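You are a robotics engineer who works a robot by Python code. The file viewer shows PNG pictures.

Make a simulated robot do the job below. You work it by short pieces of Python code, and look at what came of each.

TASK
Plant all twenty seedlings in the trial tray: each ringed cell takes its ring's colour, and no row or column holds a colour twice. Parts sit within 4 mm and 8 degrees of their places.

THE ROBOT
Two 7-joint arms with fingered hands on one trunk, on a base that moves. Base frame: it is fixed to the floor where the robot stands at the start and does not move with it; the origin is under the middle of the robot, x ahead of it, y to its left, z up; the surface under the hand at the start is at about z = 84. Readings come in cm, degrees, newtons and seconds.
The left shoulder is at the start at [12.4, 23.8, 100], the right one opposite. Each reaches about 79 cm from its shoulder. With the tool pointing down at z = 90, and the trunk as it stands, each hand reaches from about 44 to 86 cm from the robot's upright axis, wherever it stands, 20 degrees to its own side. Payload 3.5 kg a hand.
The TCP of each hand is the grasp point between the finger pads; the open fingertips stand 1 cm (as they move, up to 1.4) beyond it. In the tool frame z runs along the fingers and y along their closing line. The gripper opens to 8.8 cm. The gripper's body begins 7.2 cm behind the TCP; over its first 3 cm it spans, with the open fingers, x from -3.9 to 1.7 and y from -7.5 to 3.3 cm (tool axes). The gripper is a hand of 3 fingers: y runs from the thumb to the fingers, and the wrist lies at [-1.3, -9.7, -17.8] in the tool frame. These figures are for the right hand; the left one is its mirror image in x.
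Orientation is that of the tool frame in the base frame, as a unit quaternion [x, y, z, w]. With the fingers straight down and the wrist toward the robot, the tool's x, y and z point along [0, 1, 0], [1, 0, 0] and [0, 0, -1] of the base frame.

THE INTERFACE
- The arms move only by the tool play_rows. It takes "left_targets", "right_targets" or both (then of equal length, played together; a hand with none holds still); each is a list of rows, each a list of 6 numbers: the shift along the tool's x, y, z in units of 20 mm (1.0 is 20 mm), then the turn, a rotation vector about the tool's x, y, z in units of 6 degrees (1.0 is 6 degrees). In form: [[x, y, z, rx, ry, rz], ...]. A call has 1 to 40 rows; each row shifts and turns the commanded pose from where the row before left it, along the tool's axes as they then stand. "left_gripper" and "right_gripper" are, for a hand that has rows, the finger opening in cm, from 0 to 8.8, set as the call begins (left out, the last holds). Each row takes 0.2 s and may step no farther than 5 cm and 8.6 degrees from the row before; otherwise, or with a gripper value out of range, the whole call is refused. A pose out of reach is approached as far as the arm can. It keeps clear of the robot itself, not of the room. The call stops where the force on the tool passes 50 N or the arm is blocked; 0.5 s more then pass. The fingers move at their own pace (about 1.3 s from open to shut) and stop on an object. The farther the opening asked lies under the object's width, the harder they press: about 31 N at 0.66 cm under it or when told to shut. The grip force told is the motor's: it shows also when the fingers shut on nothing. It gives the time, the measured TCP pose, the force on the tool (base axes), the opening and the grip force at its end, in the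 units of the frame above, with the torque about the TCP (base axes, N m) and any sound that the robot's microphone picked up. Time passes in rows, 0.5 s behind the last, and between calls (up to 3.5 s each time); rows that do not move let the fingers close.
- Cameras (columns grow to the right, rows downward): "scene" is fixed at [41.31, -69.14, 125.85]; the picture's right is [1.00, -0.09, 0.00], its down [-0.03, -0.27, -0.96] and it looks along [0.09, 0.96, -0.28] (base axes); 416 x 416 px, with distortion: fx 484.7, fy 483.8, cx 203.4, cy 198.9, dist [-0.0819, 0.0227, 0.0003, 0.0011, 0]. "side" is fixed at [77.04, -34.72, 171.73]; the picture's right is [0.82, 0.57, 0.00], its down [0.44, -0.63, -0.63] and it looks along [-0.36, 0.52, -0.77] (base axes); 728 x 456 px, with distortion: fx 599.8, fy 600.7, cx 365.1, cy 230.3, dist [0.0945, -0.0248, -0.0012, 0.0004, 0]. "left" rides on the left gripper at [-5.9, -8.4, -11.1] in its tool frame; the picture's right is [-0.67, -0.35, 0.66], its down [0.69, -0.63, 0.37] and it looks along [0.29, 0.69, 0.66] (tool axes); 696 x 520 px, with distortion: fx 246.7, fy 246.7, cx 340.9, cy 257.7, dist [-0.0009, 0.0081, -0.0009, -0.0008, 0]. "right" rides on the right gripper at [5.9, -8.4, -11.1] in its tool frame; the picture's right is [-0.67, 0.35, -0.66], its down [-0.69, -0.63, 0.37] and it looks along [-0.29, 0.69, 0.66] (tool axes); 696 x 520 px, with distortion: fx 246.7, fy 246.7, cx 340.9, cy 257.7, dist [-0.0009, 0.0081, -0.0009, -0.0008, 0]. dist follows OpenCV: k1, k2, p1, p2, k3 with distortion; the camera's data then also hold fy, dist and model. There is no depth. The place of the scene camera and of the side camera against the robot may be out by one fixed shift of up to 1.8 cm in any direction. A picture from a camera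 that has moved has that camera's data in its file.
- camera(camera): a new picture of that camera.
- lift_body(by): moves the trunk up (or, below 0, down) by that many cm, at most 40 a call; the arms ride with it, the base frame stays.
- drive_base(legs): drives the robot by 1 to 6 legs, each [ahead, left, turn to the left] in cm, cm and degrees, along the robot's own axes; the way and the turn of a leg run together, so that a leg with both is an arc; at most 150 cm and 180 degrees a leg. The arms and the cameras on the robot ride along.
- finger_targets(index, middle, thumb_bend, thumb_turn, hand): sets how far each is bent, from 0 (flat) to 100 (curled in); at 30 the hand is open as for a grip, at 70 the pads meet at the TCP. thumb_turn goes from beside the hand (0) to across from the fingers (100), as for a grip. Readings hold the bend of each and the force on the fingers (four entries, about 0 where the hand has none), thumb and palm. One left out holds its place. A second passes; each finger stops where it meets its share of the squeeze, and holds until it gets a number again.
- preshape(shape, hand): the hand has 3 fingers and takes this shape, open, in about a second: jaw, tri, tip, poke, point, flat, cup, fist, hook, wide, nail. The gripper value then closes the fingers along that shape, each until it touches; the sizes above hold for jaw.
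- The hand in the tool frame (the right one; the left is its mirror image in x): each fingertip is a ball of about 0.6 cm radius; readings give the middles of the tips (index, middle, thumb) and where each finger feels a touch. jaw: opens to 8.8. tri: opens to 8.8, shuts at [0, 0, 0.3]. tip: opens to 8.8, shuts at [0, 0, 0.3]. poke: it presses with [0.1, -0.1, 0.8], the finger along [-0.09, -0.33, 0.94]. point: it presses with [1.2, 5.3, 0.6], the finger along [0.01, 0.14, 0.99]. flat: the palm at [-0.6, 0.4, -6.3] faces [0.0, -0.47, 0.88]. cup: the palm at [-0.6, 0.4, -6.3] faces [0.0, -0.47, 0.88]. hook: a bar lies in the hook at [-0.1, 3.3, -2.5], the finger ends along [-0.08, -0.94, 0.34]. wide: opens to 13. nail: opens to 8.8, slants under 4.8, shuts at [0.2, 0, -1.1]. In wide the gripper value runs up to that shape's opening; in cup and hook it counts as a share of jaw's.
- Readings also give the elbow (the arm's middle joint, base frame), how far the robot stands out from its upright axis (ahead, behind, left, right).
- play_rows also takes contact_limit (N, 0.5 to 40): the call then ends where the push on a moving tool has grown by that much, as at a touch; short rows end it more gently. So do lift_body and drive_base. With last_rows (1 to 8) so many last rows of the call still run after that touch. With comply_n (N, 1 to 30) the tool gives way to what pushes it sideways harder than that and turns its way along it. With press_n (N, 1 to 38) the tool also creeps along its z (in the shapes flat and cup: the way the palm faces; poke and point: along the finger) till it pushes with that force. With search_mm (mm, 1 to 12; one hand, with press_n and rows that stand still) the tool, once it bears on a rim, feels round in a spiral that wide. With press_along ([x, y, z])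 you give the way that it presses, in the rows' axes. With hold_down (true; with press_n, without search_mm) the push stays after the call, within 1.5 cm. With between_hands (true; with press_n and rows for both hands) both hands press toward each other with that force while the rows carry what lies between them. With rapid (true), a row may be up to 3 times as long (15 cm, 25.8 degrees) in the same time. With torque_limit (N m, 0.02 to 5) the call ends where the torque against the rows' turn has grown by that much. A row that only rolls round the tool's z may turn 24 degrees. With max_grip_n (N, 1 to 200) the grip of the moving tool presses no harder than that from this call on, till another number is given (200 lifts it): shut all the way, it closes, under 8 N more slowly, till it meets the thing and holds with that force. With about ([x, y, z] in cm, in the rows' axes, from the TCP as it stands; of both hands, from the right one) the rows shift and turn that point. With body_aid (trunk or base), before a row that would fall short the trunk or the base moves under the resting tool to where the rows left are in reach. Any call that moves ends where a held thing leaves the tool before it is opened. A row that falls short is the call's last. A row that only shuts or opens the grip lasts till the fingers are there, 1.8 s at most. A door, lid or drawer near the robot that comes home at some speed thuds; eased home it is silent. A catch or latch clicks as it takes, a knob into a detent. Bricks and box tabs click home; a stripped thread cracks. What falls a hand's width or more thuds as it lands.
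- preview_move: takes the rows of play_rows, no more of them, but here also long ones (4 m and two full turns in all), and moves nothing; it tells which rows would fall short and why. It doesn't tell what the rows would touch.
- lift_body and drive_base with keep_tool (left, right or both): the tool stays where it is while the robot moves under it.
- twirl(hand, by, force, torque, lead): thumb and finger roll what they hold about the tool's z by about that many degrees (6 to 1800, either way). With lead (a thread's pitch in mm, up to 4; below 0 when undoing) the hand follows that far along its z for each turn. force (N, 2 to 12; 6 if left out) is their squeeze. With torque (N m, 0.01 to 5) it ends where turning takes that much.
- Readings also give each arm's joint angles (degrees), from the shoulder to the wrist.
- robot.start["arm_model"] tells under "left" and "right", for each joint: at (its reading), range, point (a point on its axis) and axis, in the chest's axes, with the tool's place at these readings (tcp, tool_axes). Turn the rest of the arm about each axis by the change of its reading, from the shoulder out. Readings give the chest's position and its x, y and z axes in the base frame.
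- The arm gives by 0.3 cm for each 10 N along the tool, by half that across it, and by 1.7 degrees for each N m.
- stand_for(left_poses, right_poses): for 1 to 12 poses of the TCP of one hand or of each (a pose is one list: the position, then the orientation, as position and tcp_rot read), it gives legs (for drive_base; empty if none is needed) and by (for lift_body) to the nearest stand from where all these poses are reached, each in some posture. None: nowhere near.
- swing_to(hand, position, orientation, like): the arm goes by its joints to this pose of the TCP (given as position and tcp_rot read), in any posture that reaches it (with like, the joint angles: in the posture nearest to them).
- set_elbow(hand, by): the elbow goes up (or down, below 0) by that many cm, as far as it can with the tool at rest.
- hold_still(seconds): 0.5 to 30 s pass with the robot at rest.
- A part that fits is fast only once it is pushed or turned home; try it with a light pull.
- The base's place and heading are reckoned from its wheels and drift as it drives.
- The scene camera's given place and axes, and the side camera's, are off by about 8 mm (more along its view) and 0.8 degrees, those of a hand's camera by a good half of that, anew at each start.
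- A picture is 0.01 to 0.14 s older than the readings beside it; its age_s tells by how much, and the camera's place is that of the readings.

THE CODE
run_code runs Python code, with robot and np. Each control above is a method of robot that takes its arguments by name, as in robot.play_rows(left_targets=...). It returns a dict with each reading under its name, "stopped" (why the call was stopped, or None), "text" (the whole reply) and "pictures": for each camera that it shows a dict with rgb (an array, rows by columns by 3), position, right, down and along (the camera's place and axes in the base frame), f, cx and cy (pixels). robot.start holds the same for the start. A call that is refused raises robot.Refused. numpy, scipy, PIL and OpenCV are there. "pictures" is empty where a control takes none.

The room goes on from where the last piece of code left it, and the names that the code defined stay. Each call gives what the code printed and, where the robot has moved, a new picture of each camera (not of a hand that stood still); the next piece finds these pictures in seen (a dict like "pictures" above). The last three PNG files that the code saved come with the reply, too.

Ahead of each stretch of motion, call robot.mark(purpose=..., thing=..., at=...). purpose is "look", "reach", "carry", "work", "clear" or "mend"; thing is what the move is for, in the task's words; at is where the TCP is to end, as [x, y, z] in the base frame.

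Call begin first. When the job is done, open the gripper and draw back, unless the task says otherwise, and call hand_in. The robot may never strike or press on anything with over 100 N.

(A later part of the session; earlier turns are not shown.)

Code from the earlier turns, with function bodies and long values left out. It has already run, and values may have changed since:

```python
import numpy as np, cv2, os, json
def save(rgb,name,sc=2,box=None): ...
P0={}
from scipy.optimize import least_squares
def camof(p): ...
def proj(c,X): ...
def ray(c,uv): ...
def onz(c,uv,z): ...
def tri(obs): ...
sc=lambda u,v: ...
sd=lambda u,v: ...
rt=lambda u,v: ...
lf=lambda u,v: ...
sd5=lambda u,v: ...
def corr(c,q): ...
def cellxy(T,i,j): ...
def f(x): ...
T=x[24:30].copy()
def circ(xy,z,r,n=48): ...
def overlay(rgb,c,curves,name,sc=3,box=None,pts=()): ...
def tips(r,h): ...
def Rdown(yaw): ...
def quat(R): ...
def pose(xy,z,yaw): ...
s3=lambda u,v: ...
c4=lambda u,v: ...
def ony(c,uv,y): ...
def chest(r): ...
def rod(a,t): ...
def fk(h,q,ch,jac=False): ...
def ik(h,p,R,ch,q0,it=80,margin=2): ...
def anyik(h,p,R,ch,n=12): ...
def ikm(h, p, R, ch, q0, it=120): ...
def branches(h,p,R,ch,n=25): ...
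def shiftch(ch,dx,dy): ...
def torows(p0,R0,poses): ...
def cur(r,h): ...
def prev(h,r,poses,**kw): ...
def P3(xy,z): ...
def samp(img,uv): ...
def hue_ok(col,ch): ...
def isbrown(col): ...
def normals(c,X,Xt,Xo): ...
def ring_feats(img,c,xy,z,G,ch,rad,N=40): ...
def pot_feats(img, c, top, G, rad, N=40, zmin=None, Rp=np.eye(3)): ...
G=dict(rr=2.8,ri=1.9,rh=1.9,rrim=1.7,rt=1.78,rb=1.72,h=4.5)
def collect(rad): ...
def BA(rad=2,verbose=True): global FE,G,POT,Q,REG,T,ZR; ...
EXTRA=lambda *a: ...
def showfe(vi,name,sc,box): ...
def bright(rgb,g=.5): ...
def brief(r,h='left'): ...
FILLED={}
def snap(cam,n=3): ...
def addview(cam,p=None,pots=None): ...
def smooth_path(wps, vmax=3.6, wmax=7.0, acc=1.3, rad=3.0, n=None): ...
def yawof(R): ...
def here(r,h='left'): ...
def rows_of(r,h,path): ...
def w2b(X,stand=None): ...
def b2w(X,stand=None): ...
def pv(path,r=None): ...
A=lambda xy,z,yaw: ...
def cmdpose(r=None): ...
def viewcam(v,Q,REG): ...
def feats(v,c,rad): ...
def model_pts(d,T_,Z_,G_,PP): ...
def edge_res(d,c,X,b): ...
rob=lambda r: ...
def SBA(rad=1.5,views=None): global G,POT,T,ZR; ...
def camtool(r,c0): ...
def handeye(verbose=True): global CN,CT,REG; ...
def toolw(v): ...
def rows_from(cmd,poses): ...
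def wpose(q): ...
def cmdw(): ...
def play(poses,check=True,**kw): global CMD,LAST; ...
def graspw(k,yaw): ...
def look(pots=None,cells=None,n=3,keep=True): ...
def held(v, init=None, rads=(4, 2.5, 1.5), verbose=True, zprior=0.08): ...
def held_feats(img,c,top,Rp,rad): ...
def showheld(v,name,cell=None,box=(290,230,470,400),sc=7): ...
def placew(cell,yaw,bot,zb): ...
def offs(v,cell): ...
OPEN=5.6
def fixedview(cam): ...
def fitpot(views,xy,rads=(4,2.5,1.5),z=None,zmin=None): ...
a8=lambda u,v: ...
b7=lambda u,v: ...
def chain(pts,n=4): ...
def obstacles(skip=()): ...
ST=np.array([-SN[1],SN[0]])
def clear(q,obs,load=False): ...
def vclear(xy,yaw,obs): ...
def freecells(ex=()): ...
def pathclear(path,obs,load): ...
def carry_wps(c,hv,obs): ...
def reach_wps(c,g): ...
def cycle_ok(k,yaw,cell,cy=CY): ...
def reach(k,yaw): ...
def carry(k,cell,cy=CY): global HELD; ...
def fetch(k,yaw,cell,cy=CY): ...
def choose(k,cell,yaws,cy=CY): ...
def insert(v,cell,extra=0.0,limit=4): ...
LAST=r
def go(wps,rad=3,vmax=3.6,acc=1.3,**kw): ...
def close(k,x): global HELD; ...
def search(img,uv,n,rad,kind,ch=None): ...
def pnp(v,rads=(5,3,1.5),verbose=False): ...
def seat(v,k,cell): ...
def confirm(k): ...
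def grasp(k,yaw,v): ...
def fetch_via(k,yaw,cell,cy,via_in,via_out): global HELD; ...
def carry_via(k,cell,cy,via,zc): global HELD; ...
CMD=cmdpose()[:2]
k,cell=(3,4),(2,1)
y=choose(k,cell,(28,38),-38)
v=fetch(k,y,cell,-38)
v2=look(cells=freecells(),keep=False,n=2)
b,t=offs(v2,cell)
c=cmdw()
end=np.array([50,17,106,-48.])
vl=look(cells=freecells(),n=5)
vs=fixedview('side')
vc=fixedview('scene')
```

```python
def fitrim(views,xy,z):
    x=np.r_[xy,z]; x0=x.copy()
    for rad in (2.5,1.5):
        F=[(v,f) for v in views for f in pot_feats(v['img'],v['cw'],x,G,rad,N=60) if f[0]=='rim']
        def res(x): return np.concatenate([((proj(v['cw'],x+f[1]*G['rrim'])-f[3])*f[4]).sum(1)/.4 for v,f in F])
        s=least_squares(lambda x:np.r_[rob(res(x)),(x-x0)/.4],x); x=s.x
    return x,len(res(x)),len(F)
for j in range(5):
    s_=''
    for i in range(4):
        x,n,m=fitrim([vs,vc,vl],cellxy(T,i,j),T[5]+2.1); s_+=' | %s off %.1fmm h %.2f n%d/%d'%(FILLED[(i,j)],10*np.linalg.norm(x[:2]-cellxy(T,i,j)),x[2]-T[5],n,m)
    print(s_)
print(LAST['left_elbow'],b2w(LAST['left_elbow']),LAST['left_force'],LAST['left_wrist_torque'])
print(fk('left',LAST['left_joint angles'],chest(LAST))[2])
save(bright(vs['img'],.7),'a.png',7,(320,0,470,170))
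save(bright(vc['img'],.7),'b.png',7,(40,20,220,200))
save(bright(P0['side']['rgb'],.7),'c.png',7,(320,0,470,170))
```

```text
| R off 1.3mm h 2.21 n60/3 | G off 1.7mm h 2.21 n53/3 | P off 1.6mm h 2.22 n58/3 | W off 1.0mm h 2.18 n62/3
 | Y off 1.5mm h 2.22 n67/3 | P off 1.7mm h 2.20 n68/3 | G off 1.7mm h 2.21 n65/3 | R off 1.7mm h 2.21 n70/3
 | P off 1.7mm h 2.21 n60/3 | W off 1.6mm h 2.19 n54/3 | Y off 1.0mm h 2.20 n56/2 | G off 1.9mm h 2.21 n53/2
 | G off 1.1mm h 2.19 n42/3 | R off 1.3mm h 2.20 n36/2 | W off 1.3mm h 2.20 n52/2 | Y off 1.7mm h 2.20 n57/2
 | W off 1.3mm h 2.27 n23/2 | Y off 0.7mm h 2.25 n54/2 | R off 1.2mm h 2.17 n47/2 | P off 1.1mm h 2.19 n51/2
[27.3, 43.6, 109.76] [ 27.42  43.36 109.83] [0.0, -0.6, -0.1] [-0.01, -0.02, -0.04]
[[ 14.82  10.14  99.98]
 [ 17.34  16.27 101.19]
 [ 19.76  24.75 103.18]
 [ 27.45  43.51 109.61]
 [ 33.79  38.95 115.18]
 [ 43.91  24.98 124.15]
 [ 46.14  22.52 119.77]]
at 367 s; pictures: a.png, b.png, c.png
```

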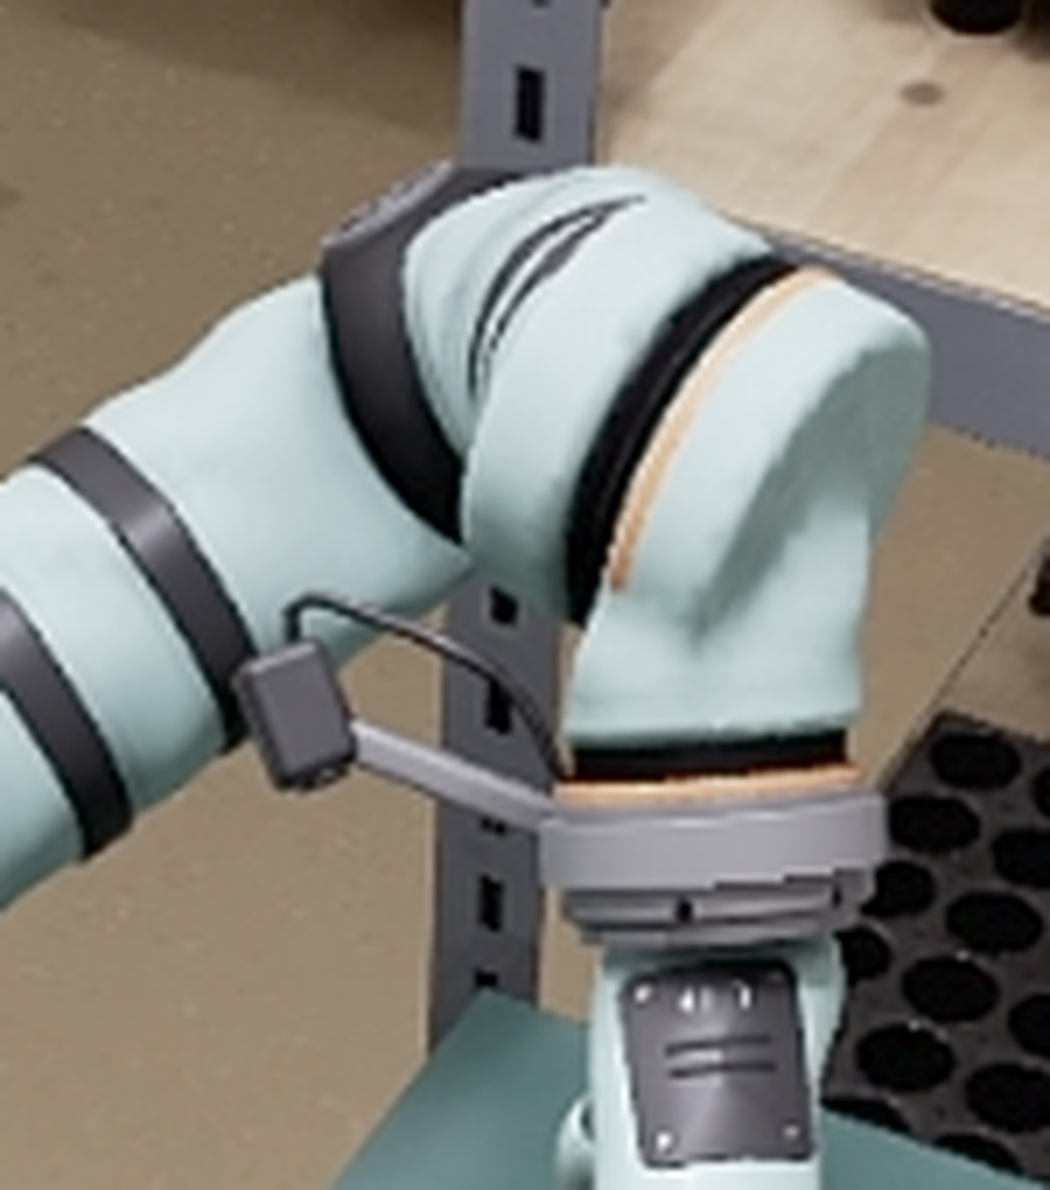

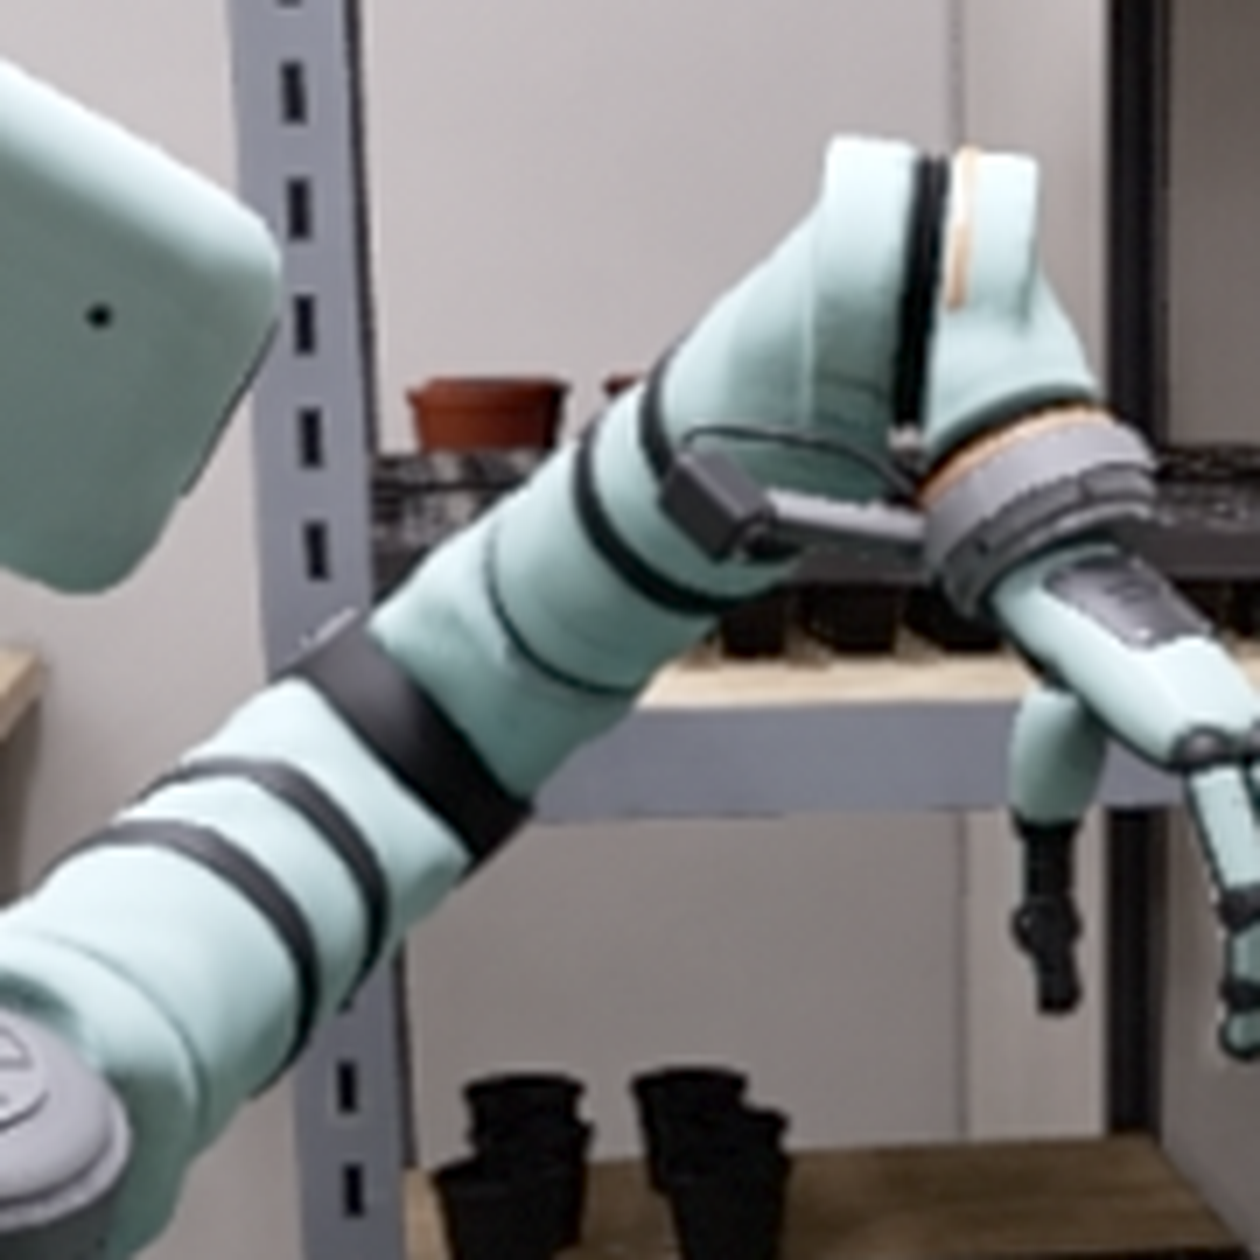

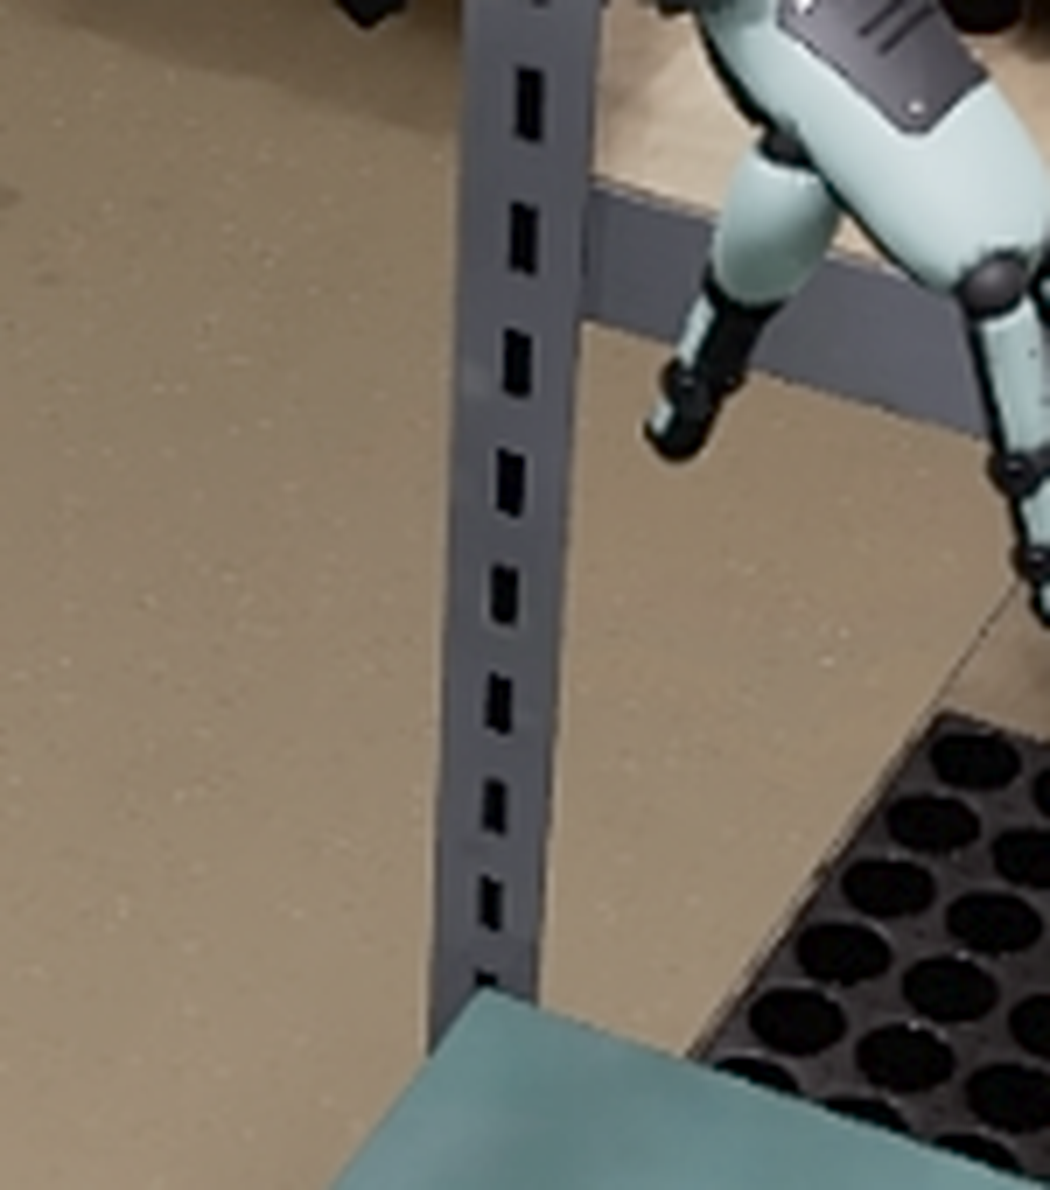

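```python
a=ray(vs['cw'],np.array([[320+530/7-.5,103/7-.5],[320+510/7-.5,484/7-.5],[320+490/7-.5,902/7-.5]]))[:,:2]
b=ray(vc['cw'],np.array([[40+291/7-.5,20+92/7-.5],[40+317/7-.5,20+551/7-.5],[40+352/7-.5,20+1190/7-.5]]))[:,:2]
for d1,d2 in zip(a,b):
    t=np.linalg.solve(np.c_[d1,-d2],vc['cw']['t'][:2]-vs['cw']['t'][:2]); P_=vs['cw']['t'][:2]+t[0]*d1
    print(P_,'elbow centre to shelf face',(P_-b2w(LAST['left_elbow'])[:2])@ST)
print('elbow drum length',np.hypot(170,185)/7*115/484.7)
```

```text
[23.98 51.19] elbow centre to shelf face 8.189868805687826
[24.11 50.88] elbow centre to shelf face 7.873621844103545
[24.04 50.97] elbow centre to shelf face 7.970677784753957
elbow drum length 8.515839668343471
at 367 s; pictures: none, as the robot has not moved
```

Request:
hand_in()

```text
Handed in.
```

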